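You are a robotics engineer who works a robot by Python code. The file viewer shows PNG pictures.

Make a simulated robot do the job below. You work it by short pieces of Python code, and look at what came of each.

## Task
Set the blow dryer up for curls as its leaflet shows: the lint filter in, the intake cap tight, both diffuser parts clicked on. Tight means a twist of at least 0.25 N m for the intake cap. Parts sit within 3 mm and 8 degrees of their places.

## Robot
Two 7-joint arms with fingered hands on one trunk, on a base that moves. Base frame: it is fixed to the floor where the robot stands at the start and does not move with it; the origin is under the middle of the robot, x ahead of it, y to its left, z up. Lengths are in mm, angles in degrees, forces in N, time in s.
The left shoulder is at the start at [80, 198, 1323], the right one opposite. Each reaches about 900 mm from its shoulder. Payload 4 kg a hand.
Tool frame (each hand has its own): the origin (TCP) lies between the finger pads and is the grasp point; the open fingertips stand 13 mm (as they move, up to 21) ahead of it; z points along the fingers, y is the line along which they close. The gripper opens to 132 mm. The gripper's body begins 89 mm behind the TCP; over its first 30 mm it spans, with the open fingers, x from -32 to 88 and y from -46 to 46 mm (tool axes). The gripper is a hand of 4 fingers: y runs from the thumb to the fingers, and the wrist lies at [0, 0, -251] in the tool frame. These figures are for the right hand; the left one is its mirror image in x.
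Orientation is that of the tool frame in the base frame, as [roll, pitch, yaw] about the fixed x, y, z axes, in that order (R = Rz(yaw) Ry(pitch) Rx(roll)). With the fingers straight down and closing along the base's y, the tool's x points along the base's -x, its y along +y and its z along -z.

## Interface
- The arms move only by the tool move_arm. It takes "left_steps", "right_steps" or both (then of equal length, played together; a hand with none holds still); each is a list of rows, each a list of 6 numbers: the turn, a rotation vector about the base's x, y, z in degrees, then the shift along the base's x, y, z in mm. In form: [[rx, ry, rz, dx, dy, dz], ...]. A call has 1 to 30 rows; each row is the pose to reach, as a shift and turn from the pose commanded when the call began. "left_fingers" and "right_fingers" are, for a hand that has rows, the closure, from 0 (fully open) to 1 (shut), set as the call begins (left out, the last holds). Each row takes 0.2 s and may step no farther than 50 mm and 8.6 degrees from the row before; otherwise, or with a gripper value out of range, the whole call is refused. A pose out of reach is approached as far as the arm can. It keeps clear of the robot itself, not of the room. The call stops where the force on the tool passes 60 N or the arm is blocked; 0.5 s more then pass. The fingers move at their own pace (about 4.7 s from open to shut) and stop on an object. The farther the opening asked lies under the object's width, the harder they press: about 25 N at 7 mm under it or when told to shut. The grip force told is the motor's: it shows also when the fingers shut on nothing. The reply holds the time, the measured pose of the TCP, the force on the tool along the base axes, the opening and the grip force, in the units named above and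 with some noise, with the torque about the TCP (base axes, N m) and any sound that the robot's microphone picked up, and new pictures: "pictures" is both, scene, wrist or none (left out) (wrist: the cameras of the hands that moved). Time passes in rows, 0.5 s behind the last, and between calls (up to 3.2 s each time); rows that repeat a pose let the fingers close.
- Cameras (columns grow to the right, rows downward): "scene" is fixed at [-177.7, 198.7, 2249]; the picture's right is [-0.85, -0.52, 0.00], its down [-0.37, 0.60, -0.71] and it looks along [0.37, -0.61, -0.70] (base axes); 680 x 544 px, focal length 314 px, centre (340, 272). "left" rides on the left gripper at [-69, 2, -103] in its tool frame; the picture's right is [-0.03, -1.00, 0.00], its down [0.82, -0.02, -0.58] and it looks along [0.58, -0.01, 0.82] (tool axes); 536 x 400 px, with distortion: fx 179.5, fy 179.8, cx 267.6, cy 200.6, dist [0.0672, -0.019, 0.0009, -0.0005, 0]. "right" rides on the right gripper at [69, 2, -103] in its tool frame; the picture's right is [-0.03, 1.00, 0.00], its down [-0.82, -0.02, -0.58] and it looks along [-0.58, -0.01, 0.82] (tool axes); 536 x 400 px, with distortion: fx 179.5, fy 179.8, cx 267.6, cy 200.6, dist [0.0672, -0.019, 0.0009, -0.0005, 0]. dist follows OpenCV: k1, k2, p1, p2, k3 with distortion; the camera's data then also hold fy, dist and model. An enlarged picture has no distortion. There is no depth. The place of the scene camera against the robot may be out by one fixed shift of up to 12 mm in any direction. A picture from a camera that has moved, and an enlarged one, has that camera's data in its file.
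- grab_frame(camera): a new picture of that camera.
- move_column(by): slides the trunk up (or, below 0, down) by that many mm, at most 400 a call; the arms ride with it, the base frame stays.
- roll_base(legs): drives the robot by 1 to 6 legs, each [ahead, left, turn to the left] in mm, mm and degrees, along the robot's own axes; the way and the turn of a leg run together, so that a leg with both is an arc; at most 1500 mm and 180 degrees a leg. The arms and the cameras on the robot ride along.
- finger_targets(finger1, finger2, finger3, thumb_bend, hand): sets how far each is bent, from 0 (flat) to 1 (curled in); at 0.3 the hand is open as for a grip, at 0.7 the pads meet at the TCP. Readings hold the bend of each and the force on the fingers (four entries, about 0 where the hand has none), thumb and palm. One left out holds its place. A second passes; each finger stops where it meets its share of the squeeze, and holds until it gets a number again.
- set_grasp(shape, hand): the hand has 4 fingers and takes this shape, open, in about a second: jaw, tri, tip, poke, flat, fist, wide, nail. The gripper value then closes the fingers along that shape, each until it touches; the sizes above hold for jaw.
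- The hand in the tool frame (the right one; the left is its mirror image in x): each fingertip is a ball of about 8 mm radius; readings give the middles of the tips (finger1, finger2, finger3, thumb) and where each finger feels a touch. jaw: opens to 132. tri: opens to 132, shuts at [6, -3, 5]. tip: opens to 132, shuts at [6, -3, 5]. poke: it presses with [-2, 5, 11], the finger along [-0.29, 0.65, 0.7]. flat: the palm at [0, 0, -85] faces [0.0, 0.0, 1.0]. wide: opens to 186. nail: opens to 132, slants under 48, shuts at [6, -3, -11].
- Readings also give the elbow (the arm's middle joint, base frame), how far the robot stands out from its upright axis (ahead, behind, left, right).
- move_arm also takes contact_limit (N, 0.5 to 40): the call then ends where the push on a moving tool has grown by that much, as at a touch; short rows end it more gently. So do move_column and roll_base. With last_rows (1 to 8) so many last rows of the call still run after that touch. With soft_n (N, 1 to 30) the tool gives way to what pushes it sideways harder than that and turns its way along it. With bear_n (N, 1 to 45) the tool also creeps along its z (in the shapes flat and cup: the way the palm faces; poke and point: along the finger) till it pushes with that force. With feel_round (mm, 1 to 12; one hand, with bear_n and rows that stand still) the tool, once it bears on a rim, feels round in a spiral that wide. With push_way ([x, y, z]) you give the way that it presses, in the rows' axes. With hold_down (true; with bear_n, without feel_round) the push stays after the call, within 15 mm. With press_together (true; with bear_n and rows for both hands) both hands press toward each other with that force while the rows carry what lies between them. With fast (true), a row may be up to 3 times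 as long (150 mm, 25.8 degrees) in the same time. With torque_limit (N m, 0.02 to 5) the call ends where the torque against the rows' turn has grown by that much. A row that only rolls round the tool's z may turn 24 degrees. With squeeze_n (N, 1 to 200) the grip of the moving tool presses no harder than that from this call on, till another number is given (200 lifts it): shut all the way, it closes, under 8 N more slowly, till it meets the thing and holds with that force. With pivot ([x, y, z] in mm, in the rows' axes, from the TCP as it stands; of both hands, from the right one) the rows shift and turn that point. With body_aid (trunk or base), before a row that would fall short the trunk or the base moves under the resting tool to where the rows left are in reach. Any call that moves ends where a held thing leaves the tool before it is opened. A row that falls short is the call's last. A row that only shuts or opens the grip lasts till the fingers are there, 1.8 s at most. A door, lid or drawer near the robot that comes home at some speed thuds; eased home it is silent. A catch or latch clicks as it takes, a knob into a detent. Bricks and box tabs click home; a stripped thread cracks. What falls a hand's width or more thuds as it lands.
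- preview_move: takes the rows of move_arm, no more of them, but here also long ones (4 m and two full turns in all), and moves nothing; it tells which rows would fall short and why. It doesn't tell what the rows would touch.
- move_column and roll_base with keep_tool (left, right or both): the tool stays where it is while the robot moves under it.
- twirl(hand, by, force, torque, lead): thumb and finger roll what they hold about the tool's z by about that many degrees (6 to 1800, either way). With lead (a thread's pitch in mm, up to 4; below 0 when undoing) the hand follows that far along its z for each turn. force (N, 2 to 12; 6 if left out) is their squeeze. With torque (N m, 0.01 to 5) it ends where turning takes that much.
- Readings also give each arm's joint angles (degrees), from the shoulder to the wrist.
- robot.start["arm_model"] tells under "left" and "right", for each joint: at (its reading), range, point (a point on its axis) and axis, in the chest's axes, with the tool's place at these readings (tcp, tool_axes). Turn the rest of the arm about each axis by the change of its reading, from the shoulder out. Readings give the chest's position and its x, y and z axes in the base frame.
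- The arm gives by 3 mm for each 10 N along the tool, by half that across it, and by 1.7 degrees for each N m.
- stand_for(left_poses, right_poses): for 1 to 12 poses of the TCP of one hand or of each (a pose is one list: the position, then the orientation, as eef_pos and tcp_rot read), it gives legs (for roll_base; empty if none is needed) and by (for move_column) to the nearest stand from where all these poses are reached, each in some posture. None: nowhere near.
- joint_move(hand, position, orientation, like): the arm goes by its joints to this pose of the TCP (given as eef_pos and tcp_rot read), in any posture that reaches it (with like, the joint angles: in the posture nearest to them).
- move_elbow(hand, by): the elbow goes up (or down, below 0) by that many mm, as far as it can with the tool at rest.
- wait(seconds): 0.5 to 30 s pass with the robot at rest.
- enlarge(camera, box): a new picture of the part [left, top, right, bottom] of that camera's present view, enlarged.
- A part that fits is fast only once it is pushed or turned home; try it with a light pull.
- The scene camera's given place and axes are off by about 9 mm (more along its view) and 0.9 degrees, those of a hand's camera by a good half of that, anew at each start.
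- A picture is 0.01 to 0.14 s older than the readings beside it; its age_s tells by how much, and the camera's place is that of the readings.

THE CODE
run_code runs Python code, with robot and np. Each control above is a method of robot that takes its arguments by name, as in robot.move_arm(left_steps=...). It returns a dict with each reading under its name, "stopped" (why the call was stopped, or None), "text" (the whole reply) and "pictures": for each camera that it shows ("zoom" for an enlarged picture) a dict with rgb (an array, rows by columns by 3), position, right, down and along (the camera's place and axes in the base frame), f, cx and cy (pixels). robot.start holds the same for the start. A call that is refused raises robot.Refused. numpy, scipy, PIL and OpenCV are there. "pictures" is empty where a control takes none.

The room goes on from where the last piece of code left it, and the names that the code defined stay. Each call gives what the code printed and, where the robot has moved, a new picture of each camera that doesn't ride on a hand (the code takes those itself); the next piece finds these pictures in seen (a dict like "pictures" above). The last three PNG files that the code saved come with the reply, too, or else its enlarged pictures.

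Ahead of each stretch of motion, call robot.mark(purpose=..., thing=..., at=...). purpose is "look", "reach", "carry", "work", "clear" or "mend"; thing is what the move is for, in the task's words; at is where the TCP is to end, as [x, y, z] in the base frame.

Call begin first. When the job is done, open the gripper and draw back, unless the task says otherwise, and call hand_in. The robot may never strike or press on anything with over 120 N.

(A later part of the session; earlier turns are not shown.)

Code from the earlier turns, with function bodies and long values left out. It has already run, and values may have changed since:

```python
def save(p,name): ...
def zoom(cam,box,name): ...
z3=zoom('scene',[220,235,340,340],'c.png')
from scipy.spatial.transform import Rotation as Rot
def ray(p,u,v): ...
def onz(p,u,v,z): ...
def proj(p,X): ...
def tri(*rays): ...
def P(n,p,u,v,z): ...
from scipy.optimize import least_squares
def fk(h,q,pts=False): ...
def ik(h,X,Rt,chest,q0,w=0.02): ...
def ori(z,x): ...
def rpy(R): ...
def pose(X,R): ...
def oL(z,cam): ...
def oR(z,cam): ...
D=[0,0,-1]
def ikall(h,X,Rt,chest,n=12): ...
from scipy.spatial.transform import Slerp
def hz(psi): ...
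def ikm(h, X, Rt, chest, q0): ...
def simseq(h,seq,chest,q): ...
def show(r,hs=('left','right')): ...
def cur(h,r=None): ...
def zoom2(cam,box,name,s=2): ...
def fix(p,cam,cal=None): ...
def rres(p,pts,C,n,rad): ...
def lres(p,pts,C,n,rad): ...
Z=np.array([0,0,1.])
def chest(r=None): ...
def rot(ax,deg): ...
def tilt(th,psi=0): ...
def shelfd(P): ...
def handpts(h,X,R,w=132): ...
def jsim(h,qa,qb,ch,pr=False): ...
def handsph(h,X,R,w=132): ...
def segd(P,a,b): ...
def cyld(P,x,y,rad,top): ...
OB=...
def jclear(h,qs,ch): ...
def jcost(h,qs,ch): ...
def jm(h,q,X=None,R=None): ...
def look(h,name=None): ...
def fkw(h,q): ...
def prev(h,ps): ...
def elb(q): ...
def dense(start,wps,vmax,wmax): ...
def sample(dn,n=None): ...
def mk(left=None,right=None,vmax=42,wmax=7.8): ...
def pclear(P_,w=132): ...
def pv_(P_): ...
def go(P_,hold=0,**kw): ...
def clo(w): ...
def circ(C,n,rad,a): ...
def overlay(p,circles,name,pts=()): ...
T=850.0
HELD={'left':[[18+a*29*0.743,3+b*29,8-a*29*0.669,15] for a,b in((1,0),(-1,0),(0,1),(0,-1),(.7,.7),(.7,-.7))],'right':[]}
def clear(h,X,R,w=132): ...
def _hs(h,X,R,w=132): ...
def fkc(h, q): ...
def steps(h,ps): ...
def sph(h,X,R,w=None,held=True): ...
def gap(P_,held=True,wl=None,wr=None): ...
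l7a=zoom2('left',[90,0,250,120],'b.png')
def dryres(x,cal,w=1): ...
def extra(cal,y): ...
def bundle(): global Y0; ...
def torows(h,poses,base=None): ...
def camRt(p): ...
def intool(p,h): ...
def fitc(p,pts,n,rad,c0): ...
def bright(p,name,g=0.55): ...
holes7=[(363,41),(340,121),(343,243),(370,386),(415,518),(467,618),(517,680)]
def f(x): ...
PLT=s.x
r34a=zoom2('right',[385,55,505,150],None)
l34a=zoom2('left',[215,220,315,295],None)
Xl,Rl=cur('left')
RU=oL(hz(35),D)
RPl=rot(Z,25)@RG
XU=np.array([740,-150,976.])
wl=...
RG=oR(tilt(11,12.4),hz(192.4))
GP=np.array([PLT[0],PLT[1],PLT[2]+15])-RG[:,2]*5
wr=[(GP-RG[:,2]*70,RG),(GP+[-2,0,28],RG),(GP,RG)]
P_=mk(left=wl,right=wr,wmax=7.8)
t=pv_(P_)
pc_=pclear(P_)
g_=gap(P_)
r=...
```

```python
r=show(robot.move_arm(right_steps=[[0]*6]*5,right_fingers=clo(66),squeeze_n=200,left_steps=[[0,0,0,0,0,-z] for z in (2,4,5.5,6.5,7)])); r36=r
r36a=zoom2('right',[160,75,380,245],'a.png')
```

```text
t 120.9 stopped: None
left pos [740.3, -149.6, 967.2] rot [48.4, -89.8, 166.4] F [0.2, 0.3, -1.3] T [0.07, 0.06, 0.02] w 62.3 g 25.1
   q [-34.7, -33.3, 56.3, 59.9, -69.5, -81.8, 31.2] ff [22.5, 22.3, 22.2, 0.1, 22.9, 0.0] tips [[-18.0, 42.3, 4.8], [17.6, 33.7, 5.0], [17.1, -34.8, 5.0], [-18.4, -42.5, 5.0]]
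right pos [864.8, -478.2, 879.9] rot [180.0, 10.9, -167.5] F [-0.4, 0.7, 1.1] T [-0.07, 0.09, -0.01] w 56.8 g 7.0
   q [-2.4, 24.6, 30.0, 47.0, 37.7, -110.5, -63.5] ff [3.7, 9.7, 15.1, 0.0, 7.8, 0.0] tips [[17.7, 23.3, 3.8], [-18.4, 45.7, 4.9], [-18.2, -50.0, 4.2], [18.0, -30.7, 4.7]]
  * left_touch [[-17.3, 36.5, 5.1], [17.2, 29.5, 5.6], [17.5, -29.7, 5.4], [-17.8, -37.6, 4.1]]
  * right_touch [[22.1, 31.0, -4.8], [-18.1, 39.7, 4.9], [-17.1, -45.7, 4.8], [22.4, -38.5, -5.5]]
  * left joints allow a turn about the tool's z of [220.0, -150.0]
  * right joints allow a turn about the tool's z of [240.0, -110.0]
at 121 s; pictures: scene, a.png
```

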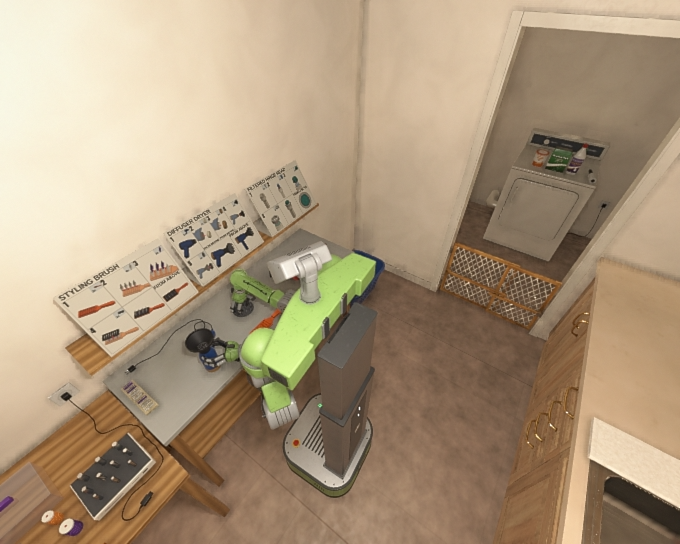

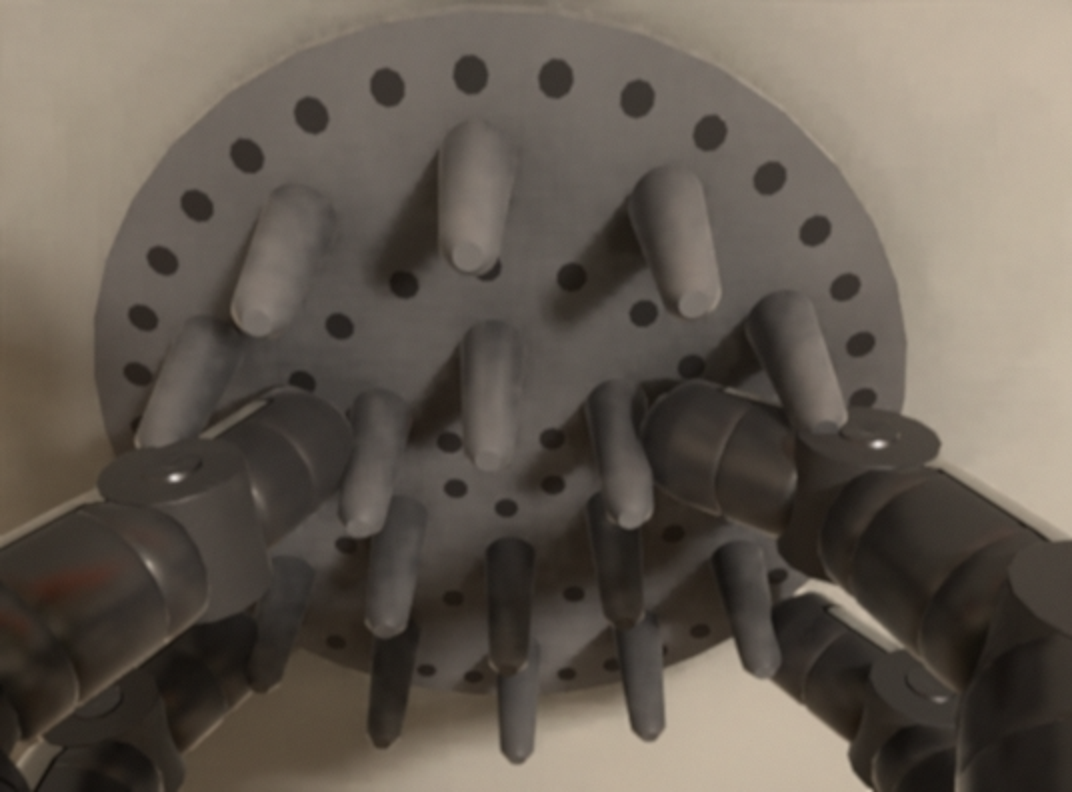

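```python
from scipy import ndimage
def holes_in(p,C,n,rh=54.0,tol=2.5):
    g=np.asarray(p['rgb']).astype(float).mean(2); bg=ndimage.median_filter(g[::4,::4],21); bg=np.kron(bg,np.ones((4,4)))[:g.shape[0],:g.shape[1]]
    m=g<bg*0.72; lab,n_=ndimage.label(m); out=[]
    for i,sl in enumerate(ndimage.find_objects(lab)):
        a=(lab[sl]==i+1); h_,w_=a.shape
        if 120<a.sum()<1600 and a.sum()/(h_*w_)>.66 and .5<h_/w_<1.6:
            v,u=ndimage.center_of_mass(a); u+=sl[1].start+.5; v+=sl[0].start+.5
            if abs(rres(p,[(u,v)],C,n,rh)[0])<tol: out.append((u,v))
    return out
def platefit(p,ring,c0,n0,ph0=0,step=-11.25):
    def f(x):
        n=np.array(n0)+x[3]*np.array([1,0,0])+x[4]*np.array([0,1,0]); n/=np.linalg.norm(n); res=[]
        for k,(u,v) in ring.items():
            o,d=ray(p,u,v); res+=list(np.cross(circ(x[:3],n,54,x[5]+step*k)[0]-o,d))
        return res
    s=min([least_squares(f,np.r_[c0,0,0,ph]) for ph in (0,90,180,270)],key=lambda s:s.cost)
    n=np.array(n0)+s.x[3]*np.array([1,0,0])+s.x[4]*np.array([0,1,0]); return s.x[:3],n/np.linalg.norm(n),np.std(s.fun)
Xr,Rr=cur('right'); p=intool(r36a,'right')
ring={-7:(138,373),-6:(143,318),-5:(162,260),-4:(197,205),-3:(247,156),-2:(311,115),-1:(387,87),0:(470,74),1:(556,78),2:(637,98),3:(710,132),4:(770,177),5:(815,230),6:(846,287),7:(861,344),8:(863,398)}
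for N in (32,34,36):
  for sg in (1,-1):
    c,n,e=platefit(p,ring,[5,-3,19],Rr.T@Z,step=sg*360/N); print(N,sg,c,np.round(Rr@n,3).tolist(),round(e,3),Xr+Rr@c)
s36=zoom2('scene',[226,288,260,322],'b.png',2)
```

```text
32 1 [ 46.3 -35.2 -51.2] [0.793, 0.584, 0.173] 3.761 [ 818.5 -524.5  921.4]
32 -1 [12.2 -3.2 27.9] [0.141, 0.013, 0.99] 1.102 [ 858.9 -482.8  850.2]
34 1 [ 101.3  -32.5 -146.7] [0.926, -0.343, 0.16] 3.253 [ 747.6 -537.5 1004.8]
34 -1 [ 132.1    5.9 -226.3] [0.062, 0.0, 0.998] 0.5 [ 695.1 -509.8 1077.1]
36 1 [ 101.8  -33.7 -141.2] [0.92, -0.359, 0.158] 2.862 [ 748.5 -538.5  999.3]
36 -1 [ 133.4    5.9 -220.6] [-0.006, -0.01, 1.0] 0.034 [ 694.9 -509.8 1071.3]
at 121 s; pictures: b.png
```

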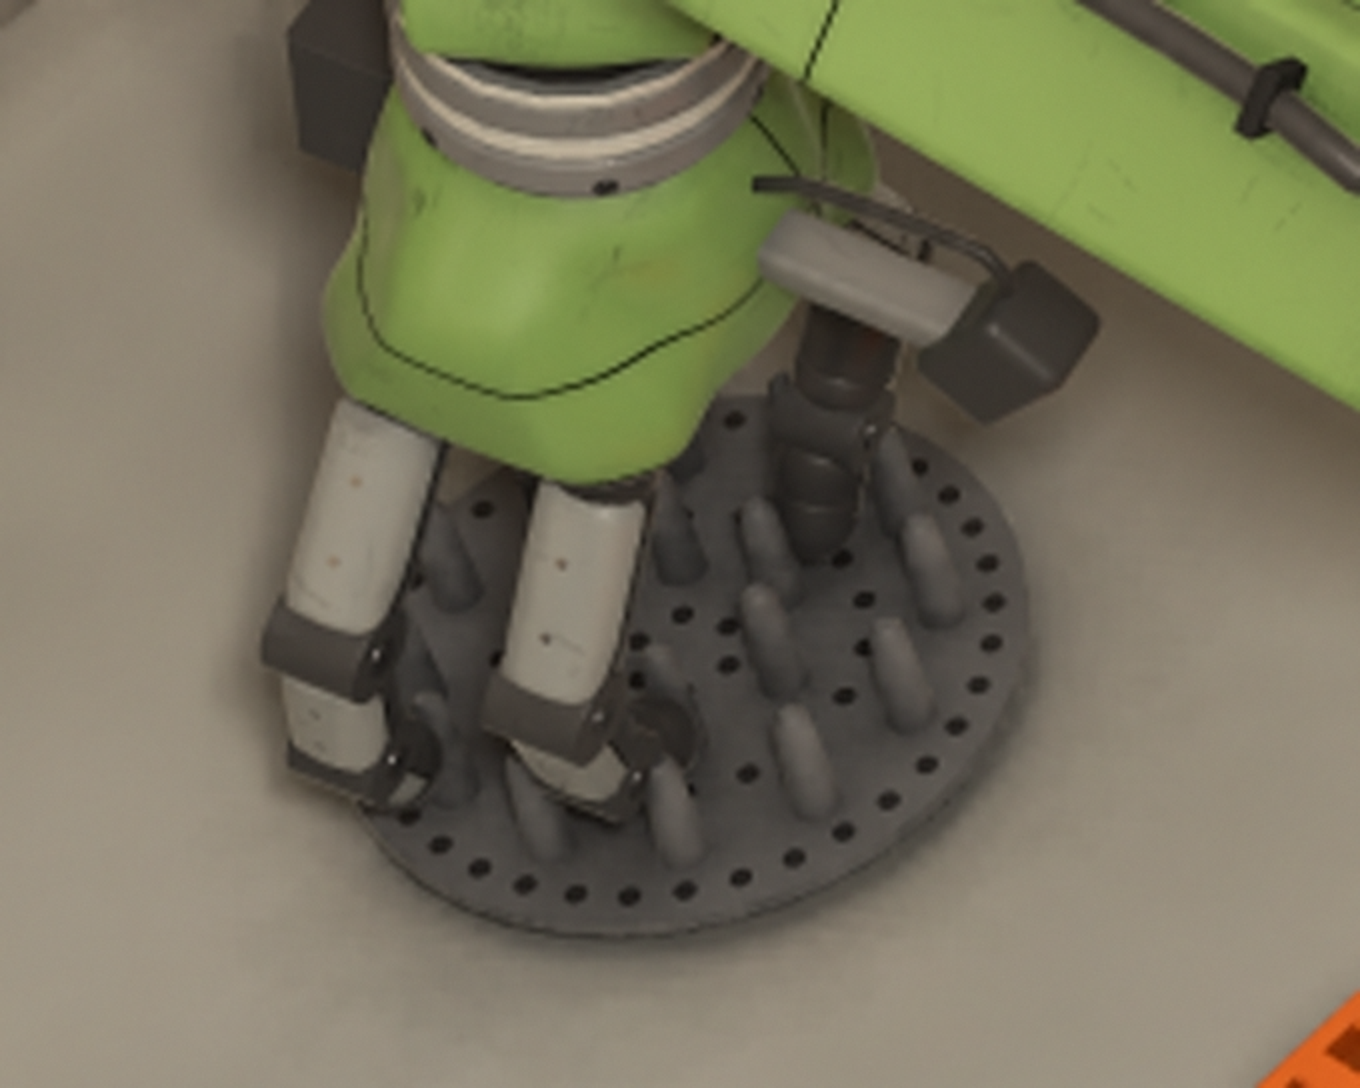

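```python
def platefit(p,ring,c0,n0):
    def f(x,step):
        n=np.array(n0)+x[3]*np.array([1,0,0])+x[4]*np.array([0,1,0]); n/=np.linalg.norm(n); res=[]
        for k,(u,v) in ring.items():
            o,d=ray(p,u,v); w=circ(x[:3],n,54,x[5]+step*k)[0]-o; res+=list((w/np.linalg.norm(w)-d)*130)
        return res
    s=min([least_squares(f,np.r_[c0,0,0,ph],args=(st_,)) for ph in (0,90,180,270) for st_ in (10,-10)],key=lambda s:s.cost)
    n=np.array(n0)+s.x[3]*np.array([1,0,0])+s.x[4]*np.array([0,1,0]); return s.x[:3],n/np.linalg.norm(n),np.std(s.fun)
c,n,e=platefit(p,ring,[5,-3,19],Rr.T@Z); print(c,np.round(Rr@n,3).tolist(),e,Xr+Rr@c); pc0,pn0=c,n; nT=Rr.T@Z; pdz=(Xr+Rr@c)[2]-T
OB.pop('plate',None)
HELD['right']=[list(q)+[9] for q in circ(c-nT*4,nT,53,np.arange(0,360,20))]
Xl,Rl=cur('left'); MO=Xl+Rl@np.array([107,-0.3,1.5]); print(MO)
RPl=rot(Z,20)@Rr; XPl=MO+[0,0,pdz]-RPl@c
P_=mk(right=[(Xr+[-14,0,22],Rr),([780,-430,985],rot(Z,5)@Rr),([750,-310,1112],rot(Z,14)@Rr),(XPl+[0,-50,22],rot(Z,19)@Rr),(XPl+[0,0,10],RPl)],vmax=34)
t=pv_(P_); pc_=pclear(P_); g_=gap(P_); print(pc_,g_,t)
if 'short' not in t and min(g_[:-4])>15 and pc_['right'][1]['shelf']>22:
    robot.mark(purpose='carry',thing='diffuser finger plate',at=(XPl-[0,0,7]).tolist())
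    r=go(P_); r37=r; r37a=zoom2('right',[150,55,380,230],'a.png'); s37=zoom2('scene',[176,314,224,360],None); bright(s37,'b.png',.7); l37=zoom2('left',[180,220,350,345],'c.png')
```

```text
[ 9.1 -3.4 16.8] [-0.006, -0.01, 1.0] 0.035442969499782415 [ 859.9 -482.7  861.7]
[ 741.  -148.4 1074.2]
{'right': (17, {'shelf': 32, 'table': 11, 'brush': 66})} [142, 142, 136, 125, 117, 114, 115, 103, 94, 71, 46, 23, 17, 20, 19, 12, 8] every row is in reach
t 124.2 stopped: stopped in row 12 (right hand): the held thing left the tool; the commanded pose is now the measured one
right pos [747.7, -306.1, 1111.4] rot [-179.8, 11.0, -153.4] F [-0.1, -0.6, 0.7] T [0.0, 0.01, -0.04] w 65.6 g 0.0
   q [-23.7, 9.4, 84.1, 33.1, 66.6, -155.4, -25.8] ff [0.0, 0.0, 0.0, 0.0, 0.0, 0.1] tips [[18.2, 40.3, 4.6], [-18.0, 39.8, 6.1], [-18.0, -41.1, 4.2], [18.6, -40.9, 5.1]]
  * left_touch [[-19.0, 36.6, 5.7], [16.4, 29.0, 4.7], [17.1, -30.3, 4.6], [-18.0, -37.9, 4.9]]
  * right joints allow a turn about the tool's z of [210.0, -150.0]
  * stopped in row 12 (right hand) the held thing left the tool; the commanded pose is now the measured one
at 124 s; pictures: scene, a.png, b.png, c.png
```

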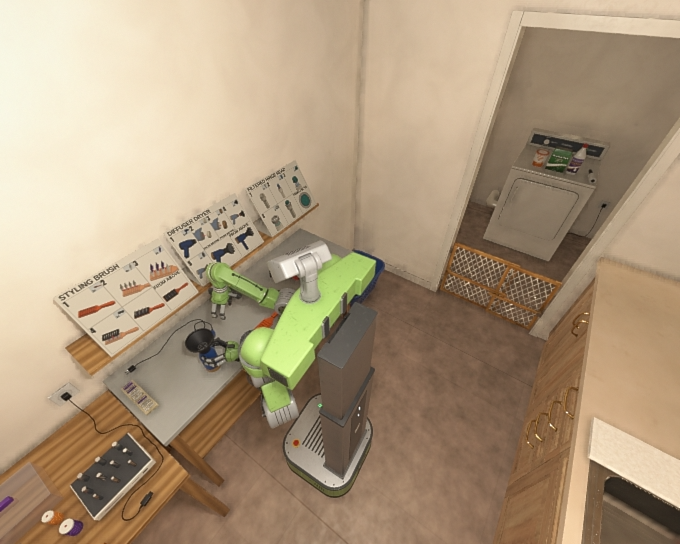

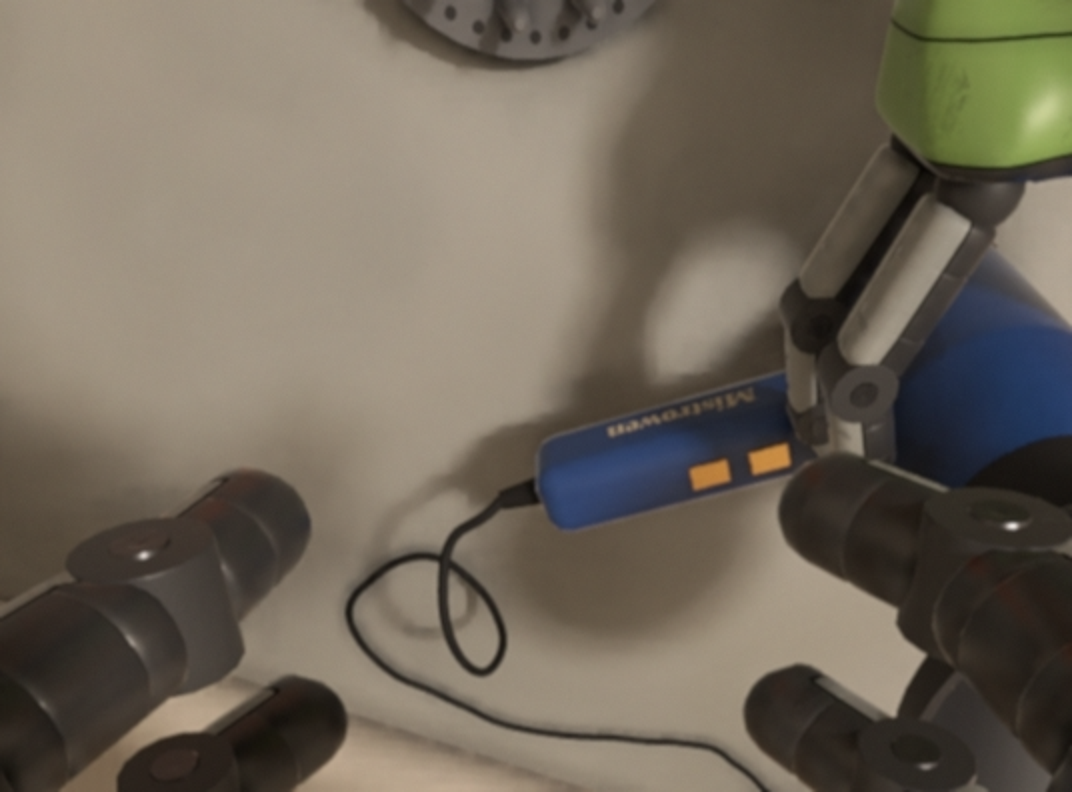

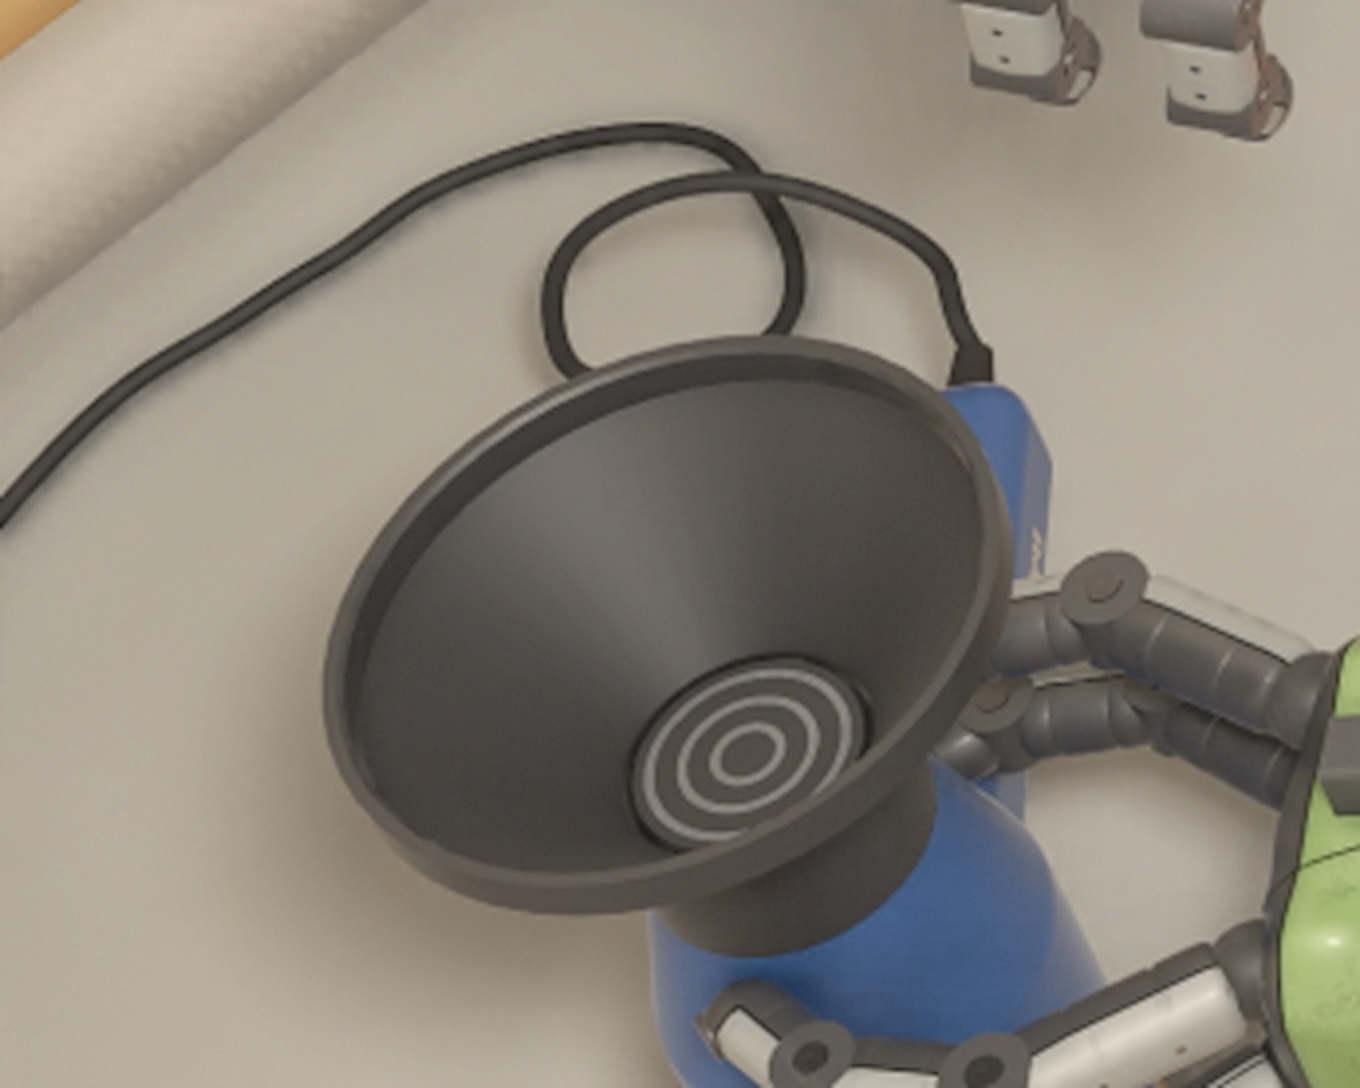

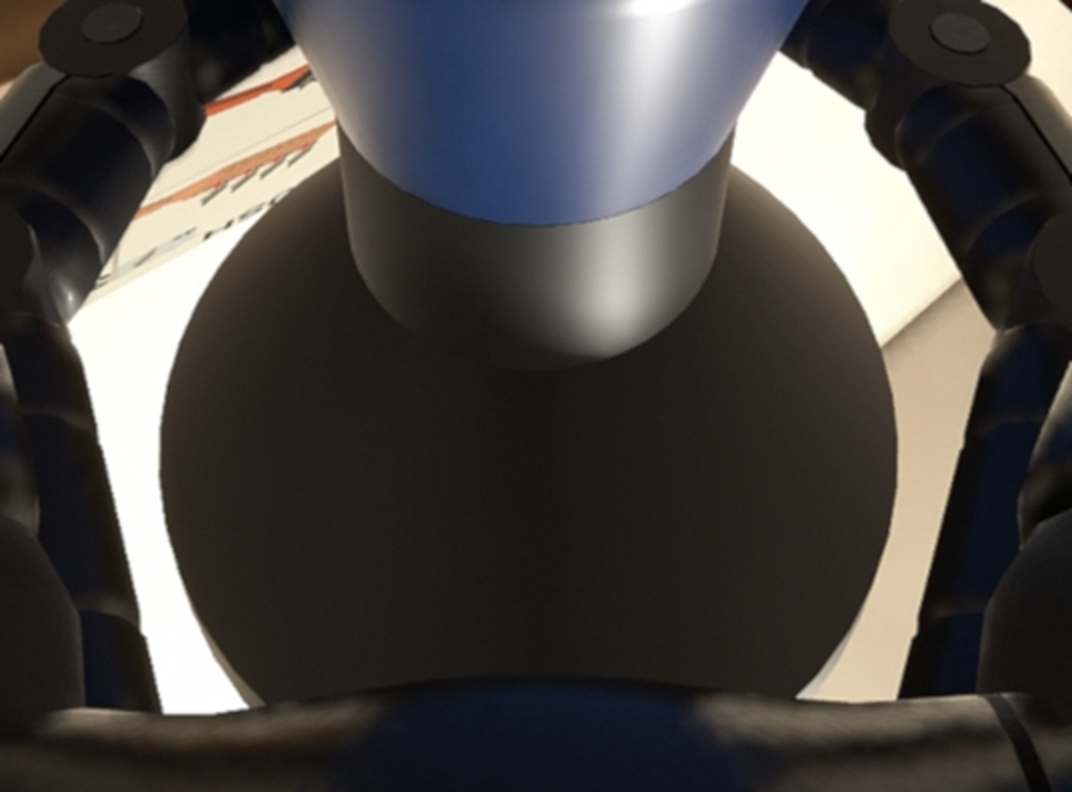

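```python
HELD['right']=[]
print(r['text'][:300]); print({k:r[k] for k in r if 'heard' in k})
R15=look('right','a.png'); r37b=zoom2('right',[150,0,350,130],'b.png'); s37b=zoom2('scene',[215,285,295,365],'c.png',2)
```

```text
t: 124.2
left_eef_pos: [740.1, -149.7, 967.1]
left_tcp_rot: [69.7, -89.8, 144.8]
left_ft_force: [1.0, 1.0, -1.2]
left_torque: [0.07, 0.05, 0.0]
left_gripper_width: 62.3
left_grasp_force: 25.0
left_shape: jaw
left_bend: [0.5, 0.55, 0.54, 0.49]
left_finger forces: [22.6, 22.5, 22.2, 0.1, 23.0, 0.1]
le
{}
at 124 s; pictures: a.png, b.png, c.png
```

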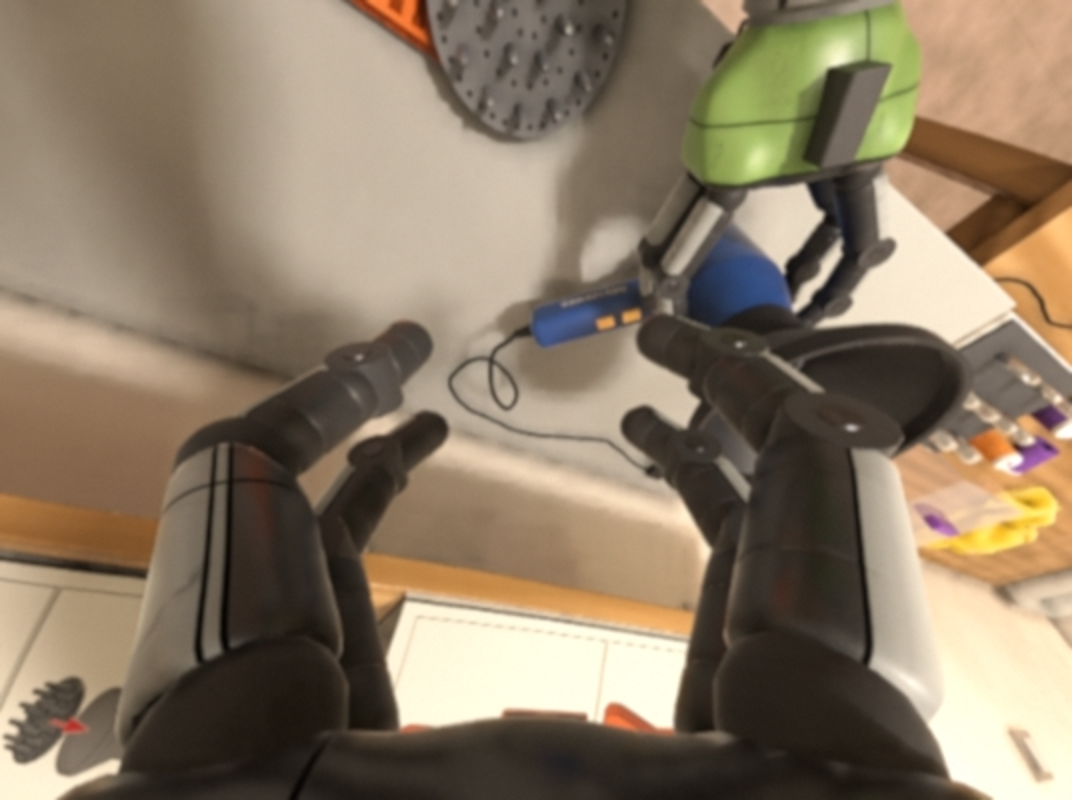

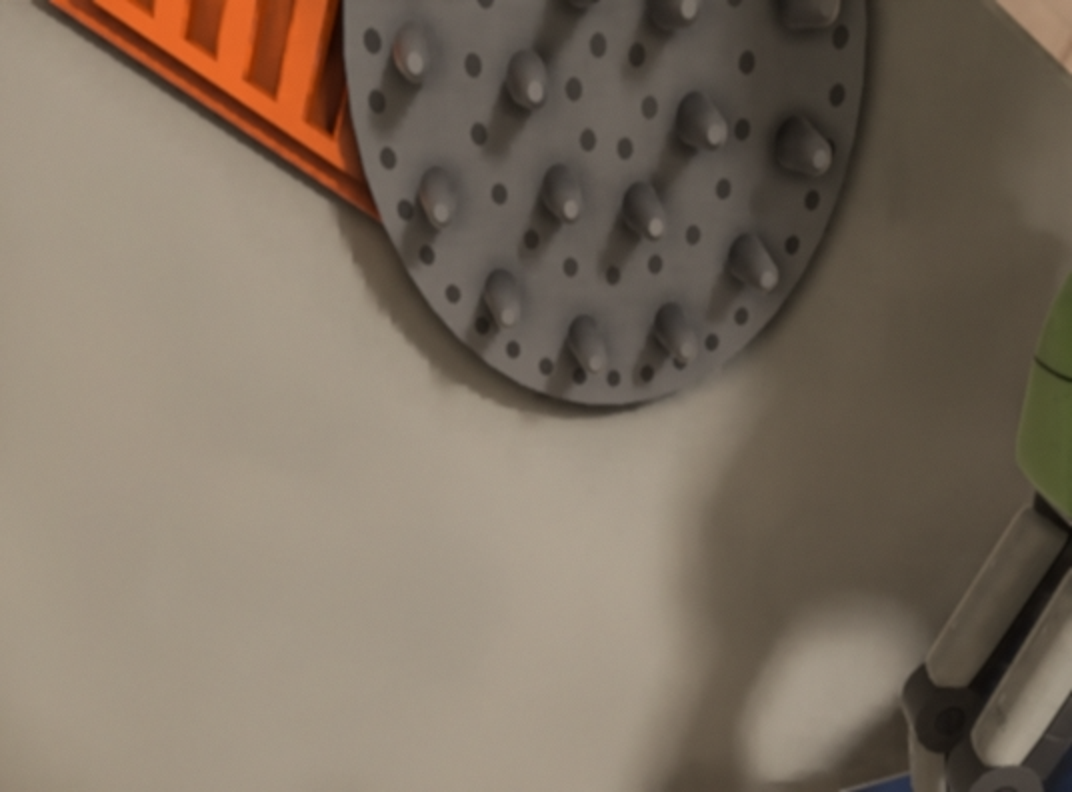

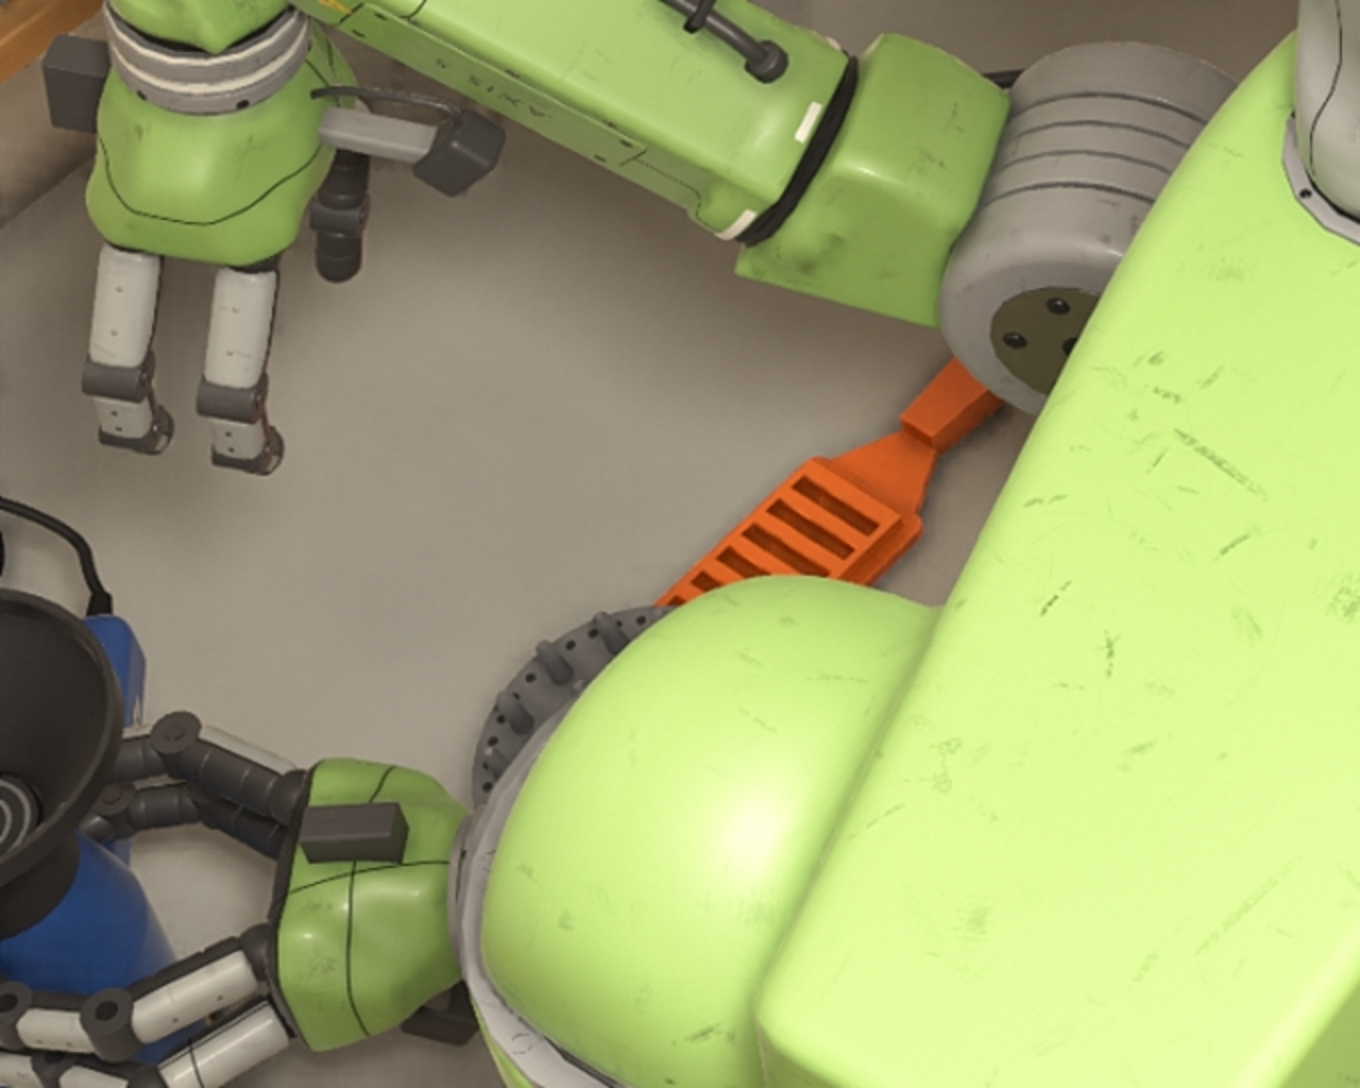

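```python
p=fix(r37b,'right')
ring={0:(372,41),1:(377,101),2:(388,158),3:(405,210),4:(427,255),5:(453,294),6:(482,325),7:(513,349),8:(546,366),9:(580,376),10:(613,378),11:(647,373),13:(712,343),14:(741,317),16:(792,245),17:(812,200),19:(837,94),20:(841,36)}
cP,nP,e=platefit(p,ring,[690,-340,870],Z); print(cP,np.round(nP,3).tolist(),np.degrees(np.arccos(nP[2])),np.degrees(np.arctan2(nP[1],nP[0])),e)
sb=fix(s37b,'scene'); s0=fix(z3,'scene')
print('brush now',onz(sb,901,416,865),onz(sb,931,441,865),'was',onz(s0,297,412,865),onz(s0,310,423,865))
print('brush edge',onz(p,55,0,852),onz(p,375,218,852))
for a in range(0,360,30):
    q=circ(cP,nP,60.4,a)[0]; print(a,q)
Xl,Rl=cur('left'); print(sph('left',Xl,Rl,held=False)[0][-7:])
overlay(p,[(cP,nP,60.4)],'a.png')
```

```text
[ 672.8 -343.8  871. ] [0.008, 0.153, 0.988] 8.82313844758193 87.09235485526916 0.026614469700120817
brush now [ 689.1 -520.3  865. ] [ 670.5 -516.6  865. ] was [ 691.8 -527.3  865. ] [ 670.4 -523.   865. ]
brush edge [ 713.8 -468.4  852. ] [ 719.4 -390.9  852. ]
0 [ 733.2 -343.8  870.5]
30 [ 725.1 -313.9  865.9]
60 [ 702.9 -292.1  862.7]
90 [ 672.7 -284.1  861.7]
120 [ 642.5 -292.1  863.2]
150 [ 620.5 -313.9  866.8]
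180 [ 612.4 -343.8  871.5]
210 [ 620.5 -373.6  876. ]
240 [ 642.7 -395.5  879.2]
270 [ 672.9 -403.5  880.2]
300 [ 703.1 -395.5  878.8]
330 [ 725.1 -373.6  875.2]
[[ 638.9 -219.5  891. ]
 [ 647.7 -213.1  999. ]
 [ 631.2 -224.4  998.9]
 [ 633.  -223.3  966.9]
 [ 591.8 -251.7  966.9]
 [ 562.9 -271.5  966.8]
 [ 533.2 -291.9  966.8]]
at 124 s; pictures: a.png
```

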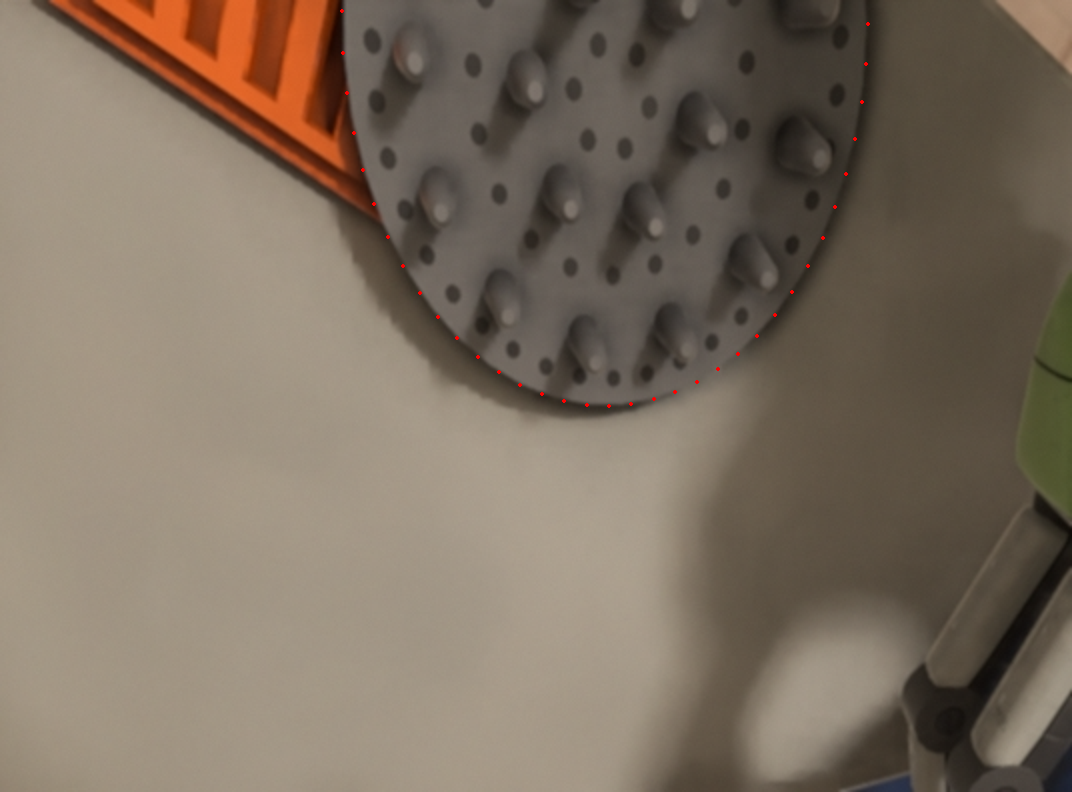

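```python
p7=fix(l7a,'left'); C0=np.array([PLT[0],PLT[1],PLT[2]])
def f(x):
    C=C0+x[:3]
    return rres(p7,holes7,C,Z,54)+rres(p7,[(311,120),(318,250),(350,400),(400,540)],C,Z,60.4)+rres(p7,[(294,120),(301,250),(333,400),(385,540)],C-Z*x[3],Z,60.4)+rres(p7,[(272,150),(283,270),(318,410)],C-Z*x[4],Z,57)
s=least_squares(f,[0,0,0,3,10]); print('disc, total',s.x,np.std(s.fun))
OB['plate']=lambda P:np.minimum(cyld(P,cP[0],cP[1],60,872),cyld(P,cP[0],cP[1]+3,46,902))
Xr,Rr=cur('right')
for az in (10,20,28):
    RG=oR(-nP,hz(270+az)); GP=cP-nP*1.5-RG[:,2]*5
    P_=mk(right=[([705,-345,1020],Slerp([0,1],Rot.from_matrix([Rr,RG]))(.8).as_matrix()),(GP+[0,0,45],RG),(GP,RG)],vmax=30)
    print(az,gap(P_,wr=132),pv_(P_),pclear(P_,131.9),[(GP+RG@np.array([a*18,b*66,5]))[2].round(1) for a in(1,-1) for b in(1,-1)])
    print(prev('right',[(GP,RG),([715,-330,1090],oR(D,hz(270+az+5))),([741,-148,1105],oR(D,hz(270+az+10))),([741,-148,1078],oR(D,hz(270+az+10)))]))
```

```text
disc, total [ 1.   0.4 -2.2  2.9  8.1] 0.24797208877563157
10 [40, 46, 52, 62, 74, 76, 70, 58, 46, 31, 15, 10, 13, 19, 23] every row is in reach {'right': (15, {'table': 5, 'brush': 42, 'plate': 7})} [np.float64(874.5), np.float64(869.9), np.float64(869.1), np.float64(864.5)]
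every row is in reach
20 [40, 46, 52, 61, 73, 82, 78, 72, 62, 51, 37, 24, 20, 20, 25, 26] every row is in reach {'right': (16, {'table': 4, 'brush': 45, 'plate': 7})} [np.float64(876.0), np.float64(868.1), np.float64(870.9), np.float64(863.0)]
every row is in reach
28 [40, 46, 52, 60, 71, 84, 83, 81, 73, 65, 56, 43, 33, 30, 28, 29, 26] every row is in reach {'right': (17, {'table': 2, 'brush': 39, 'plate': 7})} [np.float64(877.1), np.float64(866.6), np.float64(872.4), np.float64(861.9)]
every row is in reach
at 124 s; pictures: scene
```

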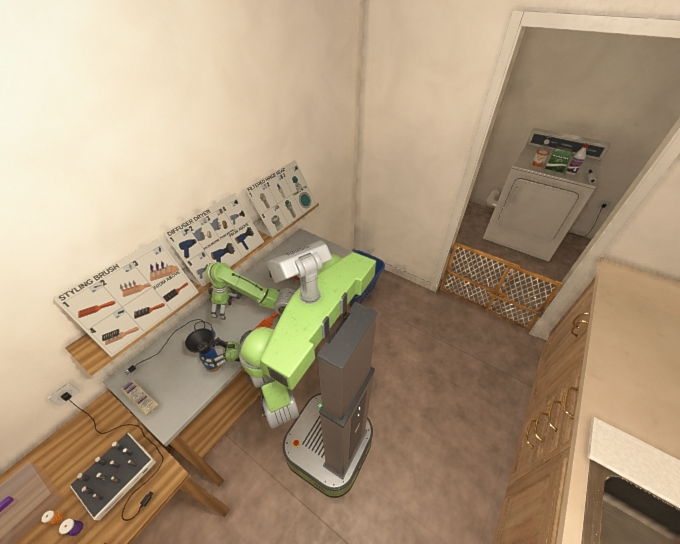

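```python
RG=oR(-nP,hz(290)); GP=cP-nP*1.5-RG[:,2]*5
P_=mk(right=[([708,-350,1020],Slerp([0,1],Rot.from_matrix([Rr,RG]))(.8).as_matrix()),(GP+[0,0,24],RG)],vmax=30)
t=pv_(P_); g_=gap(P_,wr=132); print(g_,t)
if 'short' not in t and min(g_)>15:
    robot.mark(purpose='mend',thing='diffuser finger plate',at=GP.tolist())
    r=go(P_,right_fingers=0); r38=r; R16=look('right','b.png'); r38a=zoom2('right',[155,85,385,255],'a.png')
```

```text
[41, 47, 54, 64, 76, 85, 83, 76, 67, 55, 41, 29, 25, 22, 22] every row is in reach
t 127.5 stopped: None
right pos [673.0, -344.2, 898.3] rot [176.6, -8.2, -69.4] F [0.6, -0.8, -0.3] T [0.01, -0.04, 0.0] w 130.2 g 0.1
   q [-27.8, -9.1, 70.3, 43.1, 45.3, -139.2, -121.0] ff [0.0, 0.1, 0.0, 0.1, 0.0, 0.0] tips [[17.6, 73.8, 5.1], [-18.4, 74.2, 5.2], [-17.3, -73.8, 5.4], [18.8, -73.8, 4.7]]
  * left_touch [[-18.2, 37.1, 5.6], [16.9, 28.6, 5.6], [17.7, -29.9, 4.6], [-17.5, -38.7, 4.9]]
  * right joints allow a turn about the tool's z of [300.0, -70.0]
at 127 s; pictures: scene, b.png, a.png
```

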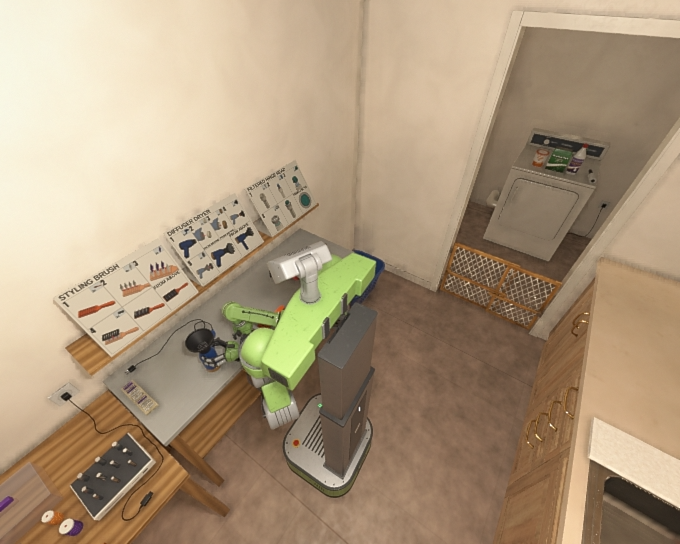

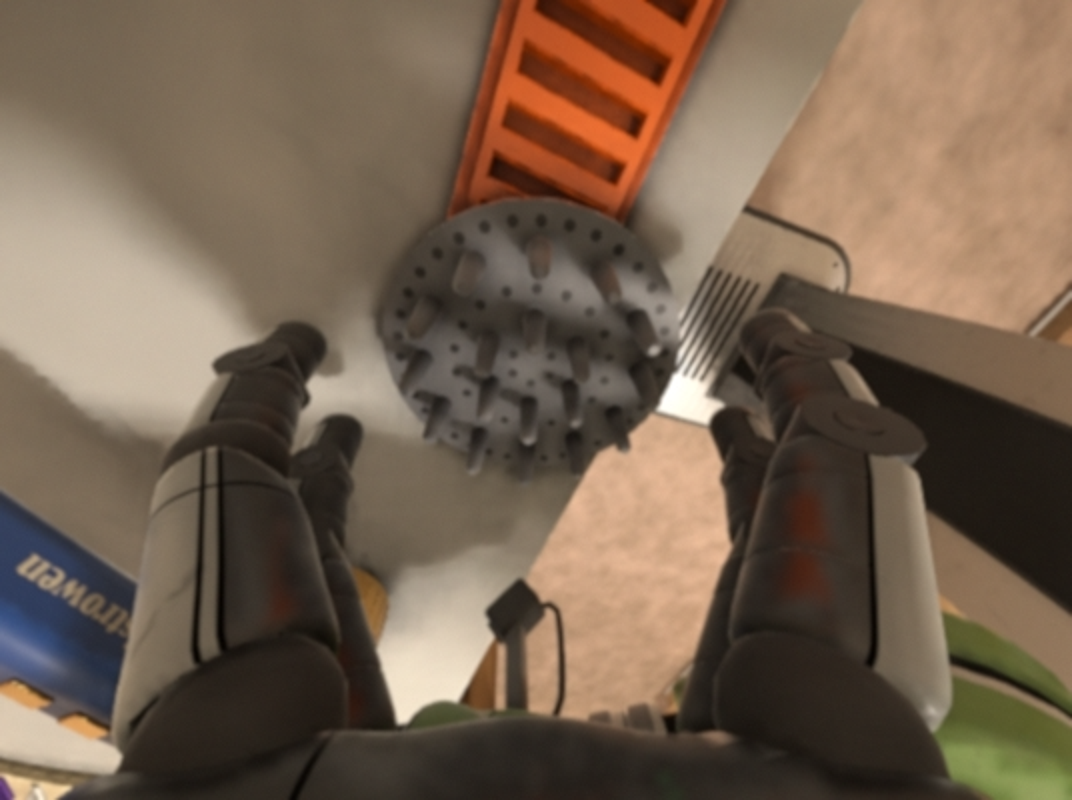

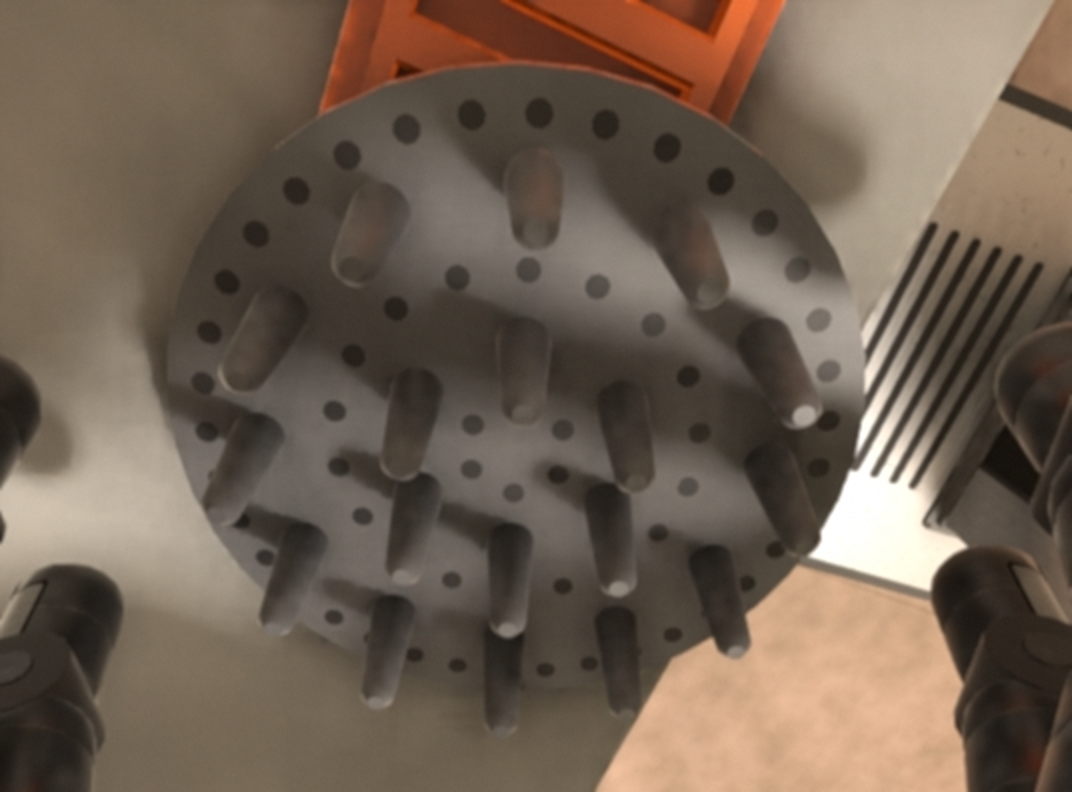

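```python
Xr,Rr=cur('right'); p=intool(r38a,'right')
ring={-9:(206,431),-8:(203,383),-7:(209,332),-6:(226,282),-5:(255,234),-4:(296,191),-3:(347,155),-2:(406,129),-1:(471,115),0:(539,112),1:(605,124),2:(667,147),3:(720,180),4:(764,221),5:(797,269),6:(818,320),7:(828,371),9:(819,467),14:(673,634),16:(588,663),17:(545,669),19:(457,665),22:(333,617)}
c,n,e=platefit(p,ring,[0,0,28],-Z); print(c,np.round(n,3).tolist(),e,Xr+Rr@c)
nW=Rr@n; RG=oR(-nW,Rr[:,0]); GP=Xr+Rr@c-RG@np.array([-0.5,-0.4,2.3]); print(GP-Xr)
if e<0.3:
    r=go(mk(right=[(GP,RG)],vmax=14),right_fingers=clo(124)); r39=r
    r39a=zoom2('right',[140,85,400,275],'a.png')
```

```text
[-3.6 -1.8 28.9] [-0.002, -0.006, -1.0] 0.04922125514719687 [ 673.3 -344.7  869.1]
[  0.1  -0.7 -26.8]
t 128.7 stopped: None
right pos [672.2, -344.4, 869.8] rot [176.4, -8.1, -69.5] F [-0.3, -0.1, 0.1] T [-0.02, -0.01, -0.02] w 123.5 g 0.1
   q [-27.9, -8.2, 65.2, 44.3, 41.9, -134.1, -124.0] ff [0.0, 0.1, 0.0, 0.0, 0.0, 0.0] tips [[17.6, 70.9, 4.8], [-17.9, 70.3, 5.1], [-18.4, -70.5, 5.2], [18.8, -70.7, 5.1]]
  * left_touch [[-18.2, 36.3, 4.6], [16.3, 28.9, 4.2], [17.0, -30.6, 5.4], [-18.7, -37.9, 5.6]]
  * right joints allow a turn about the tool's z of [120.0, -70.0]
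at 129 s; pictures: scene, a.png
```

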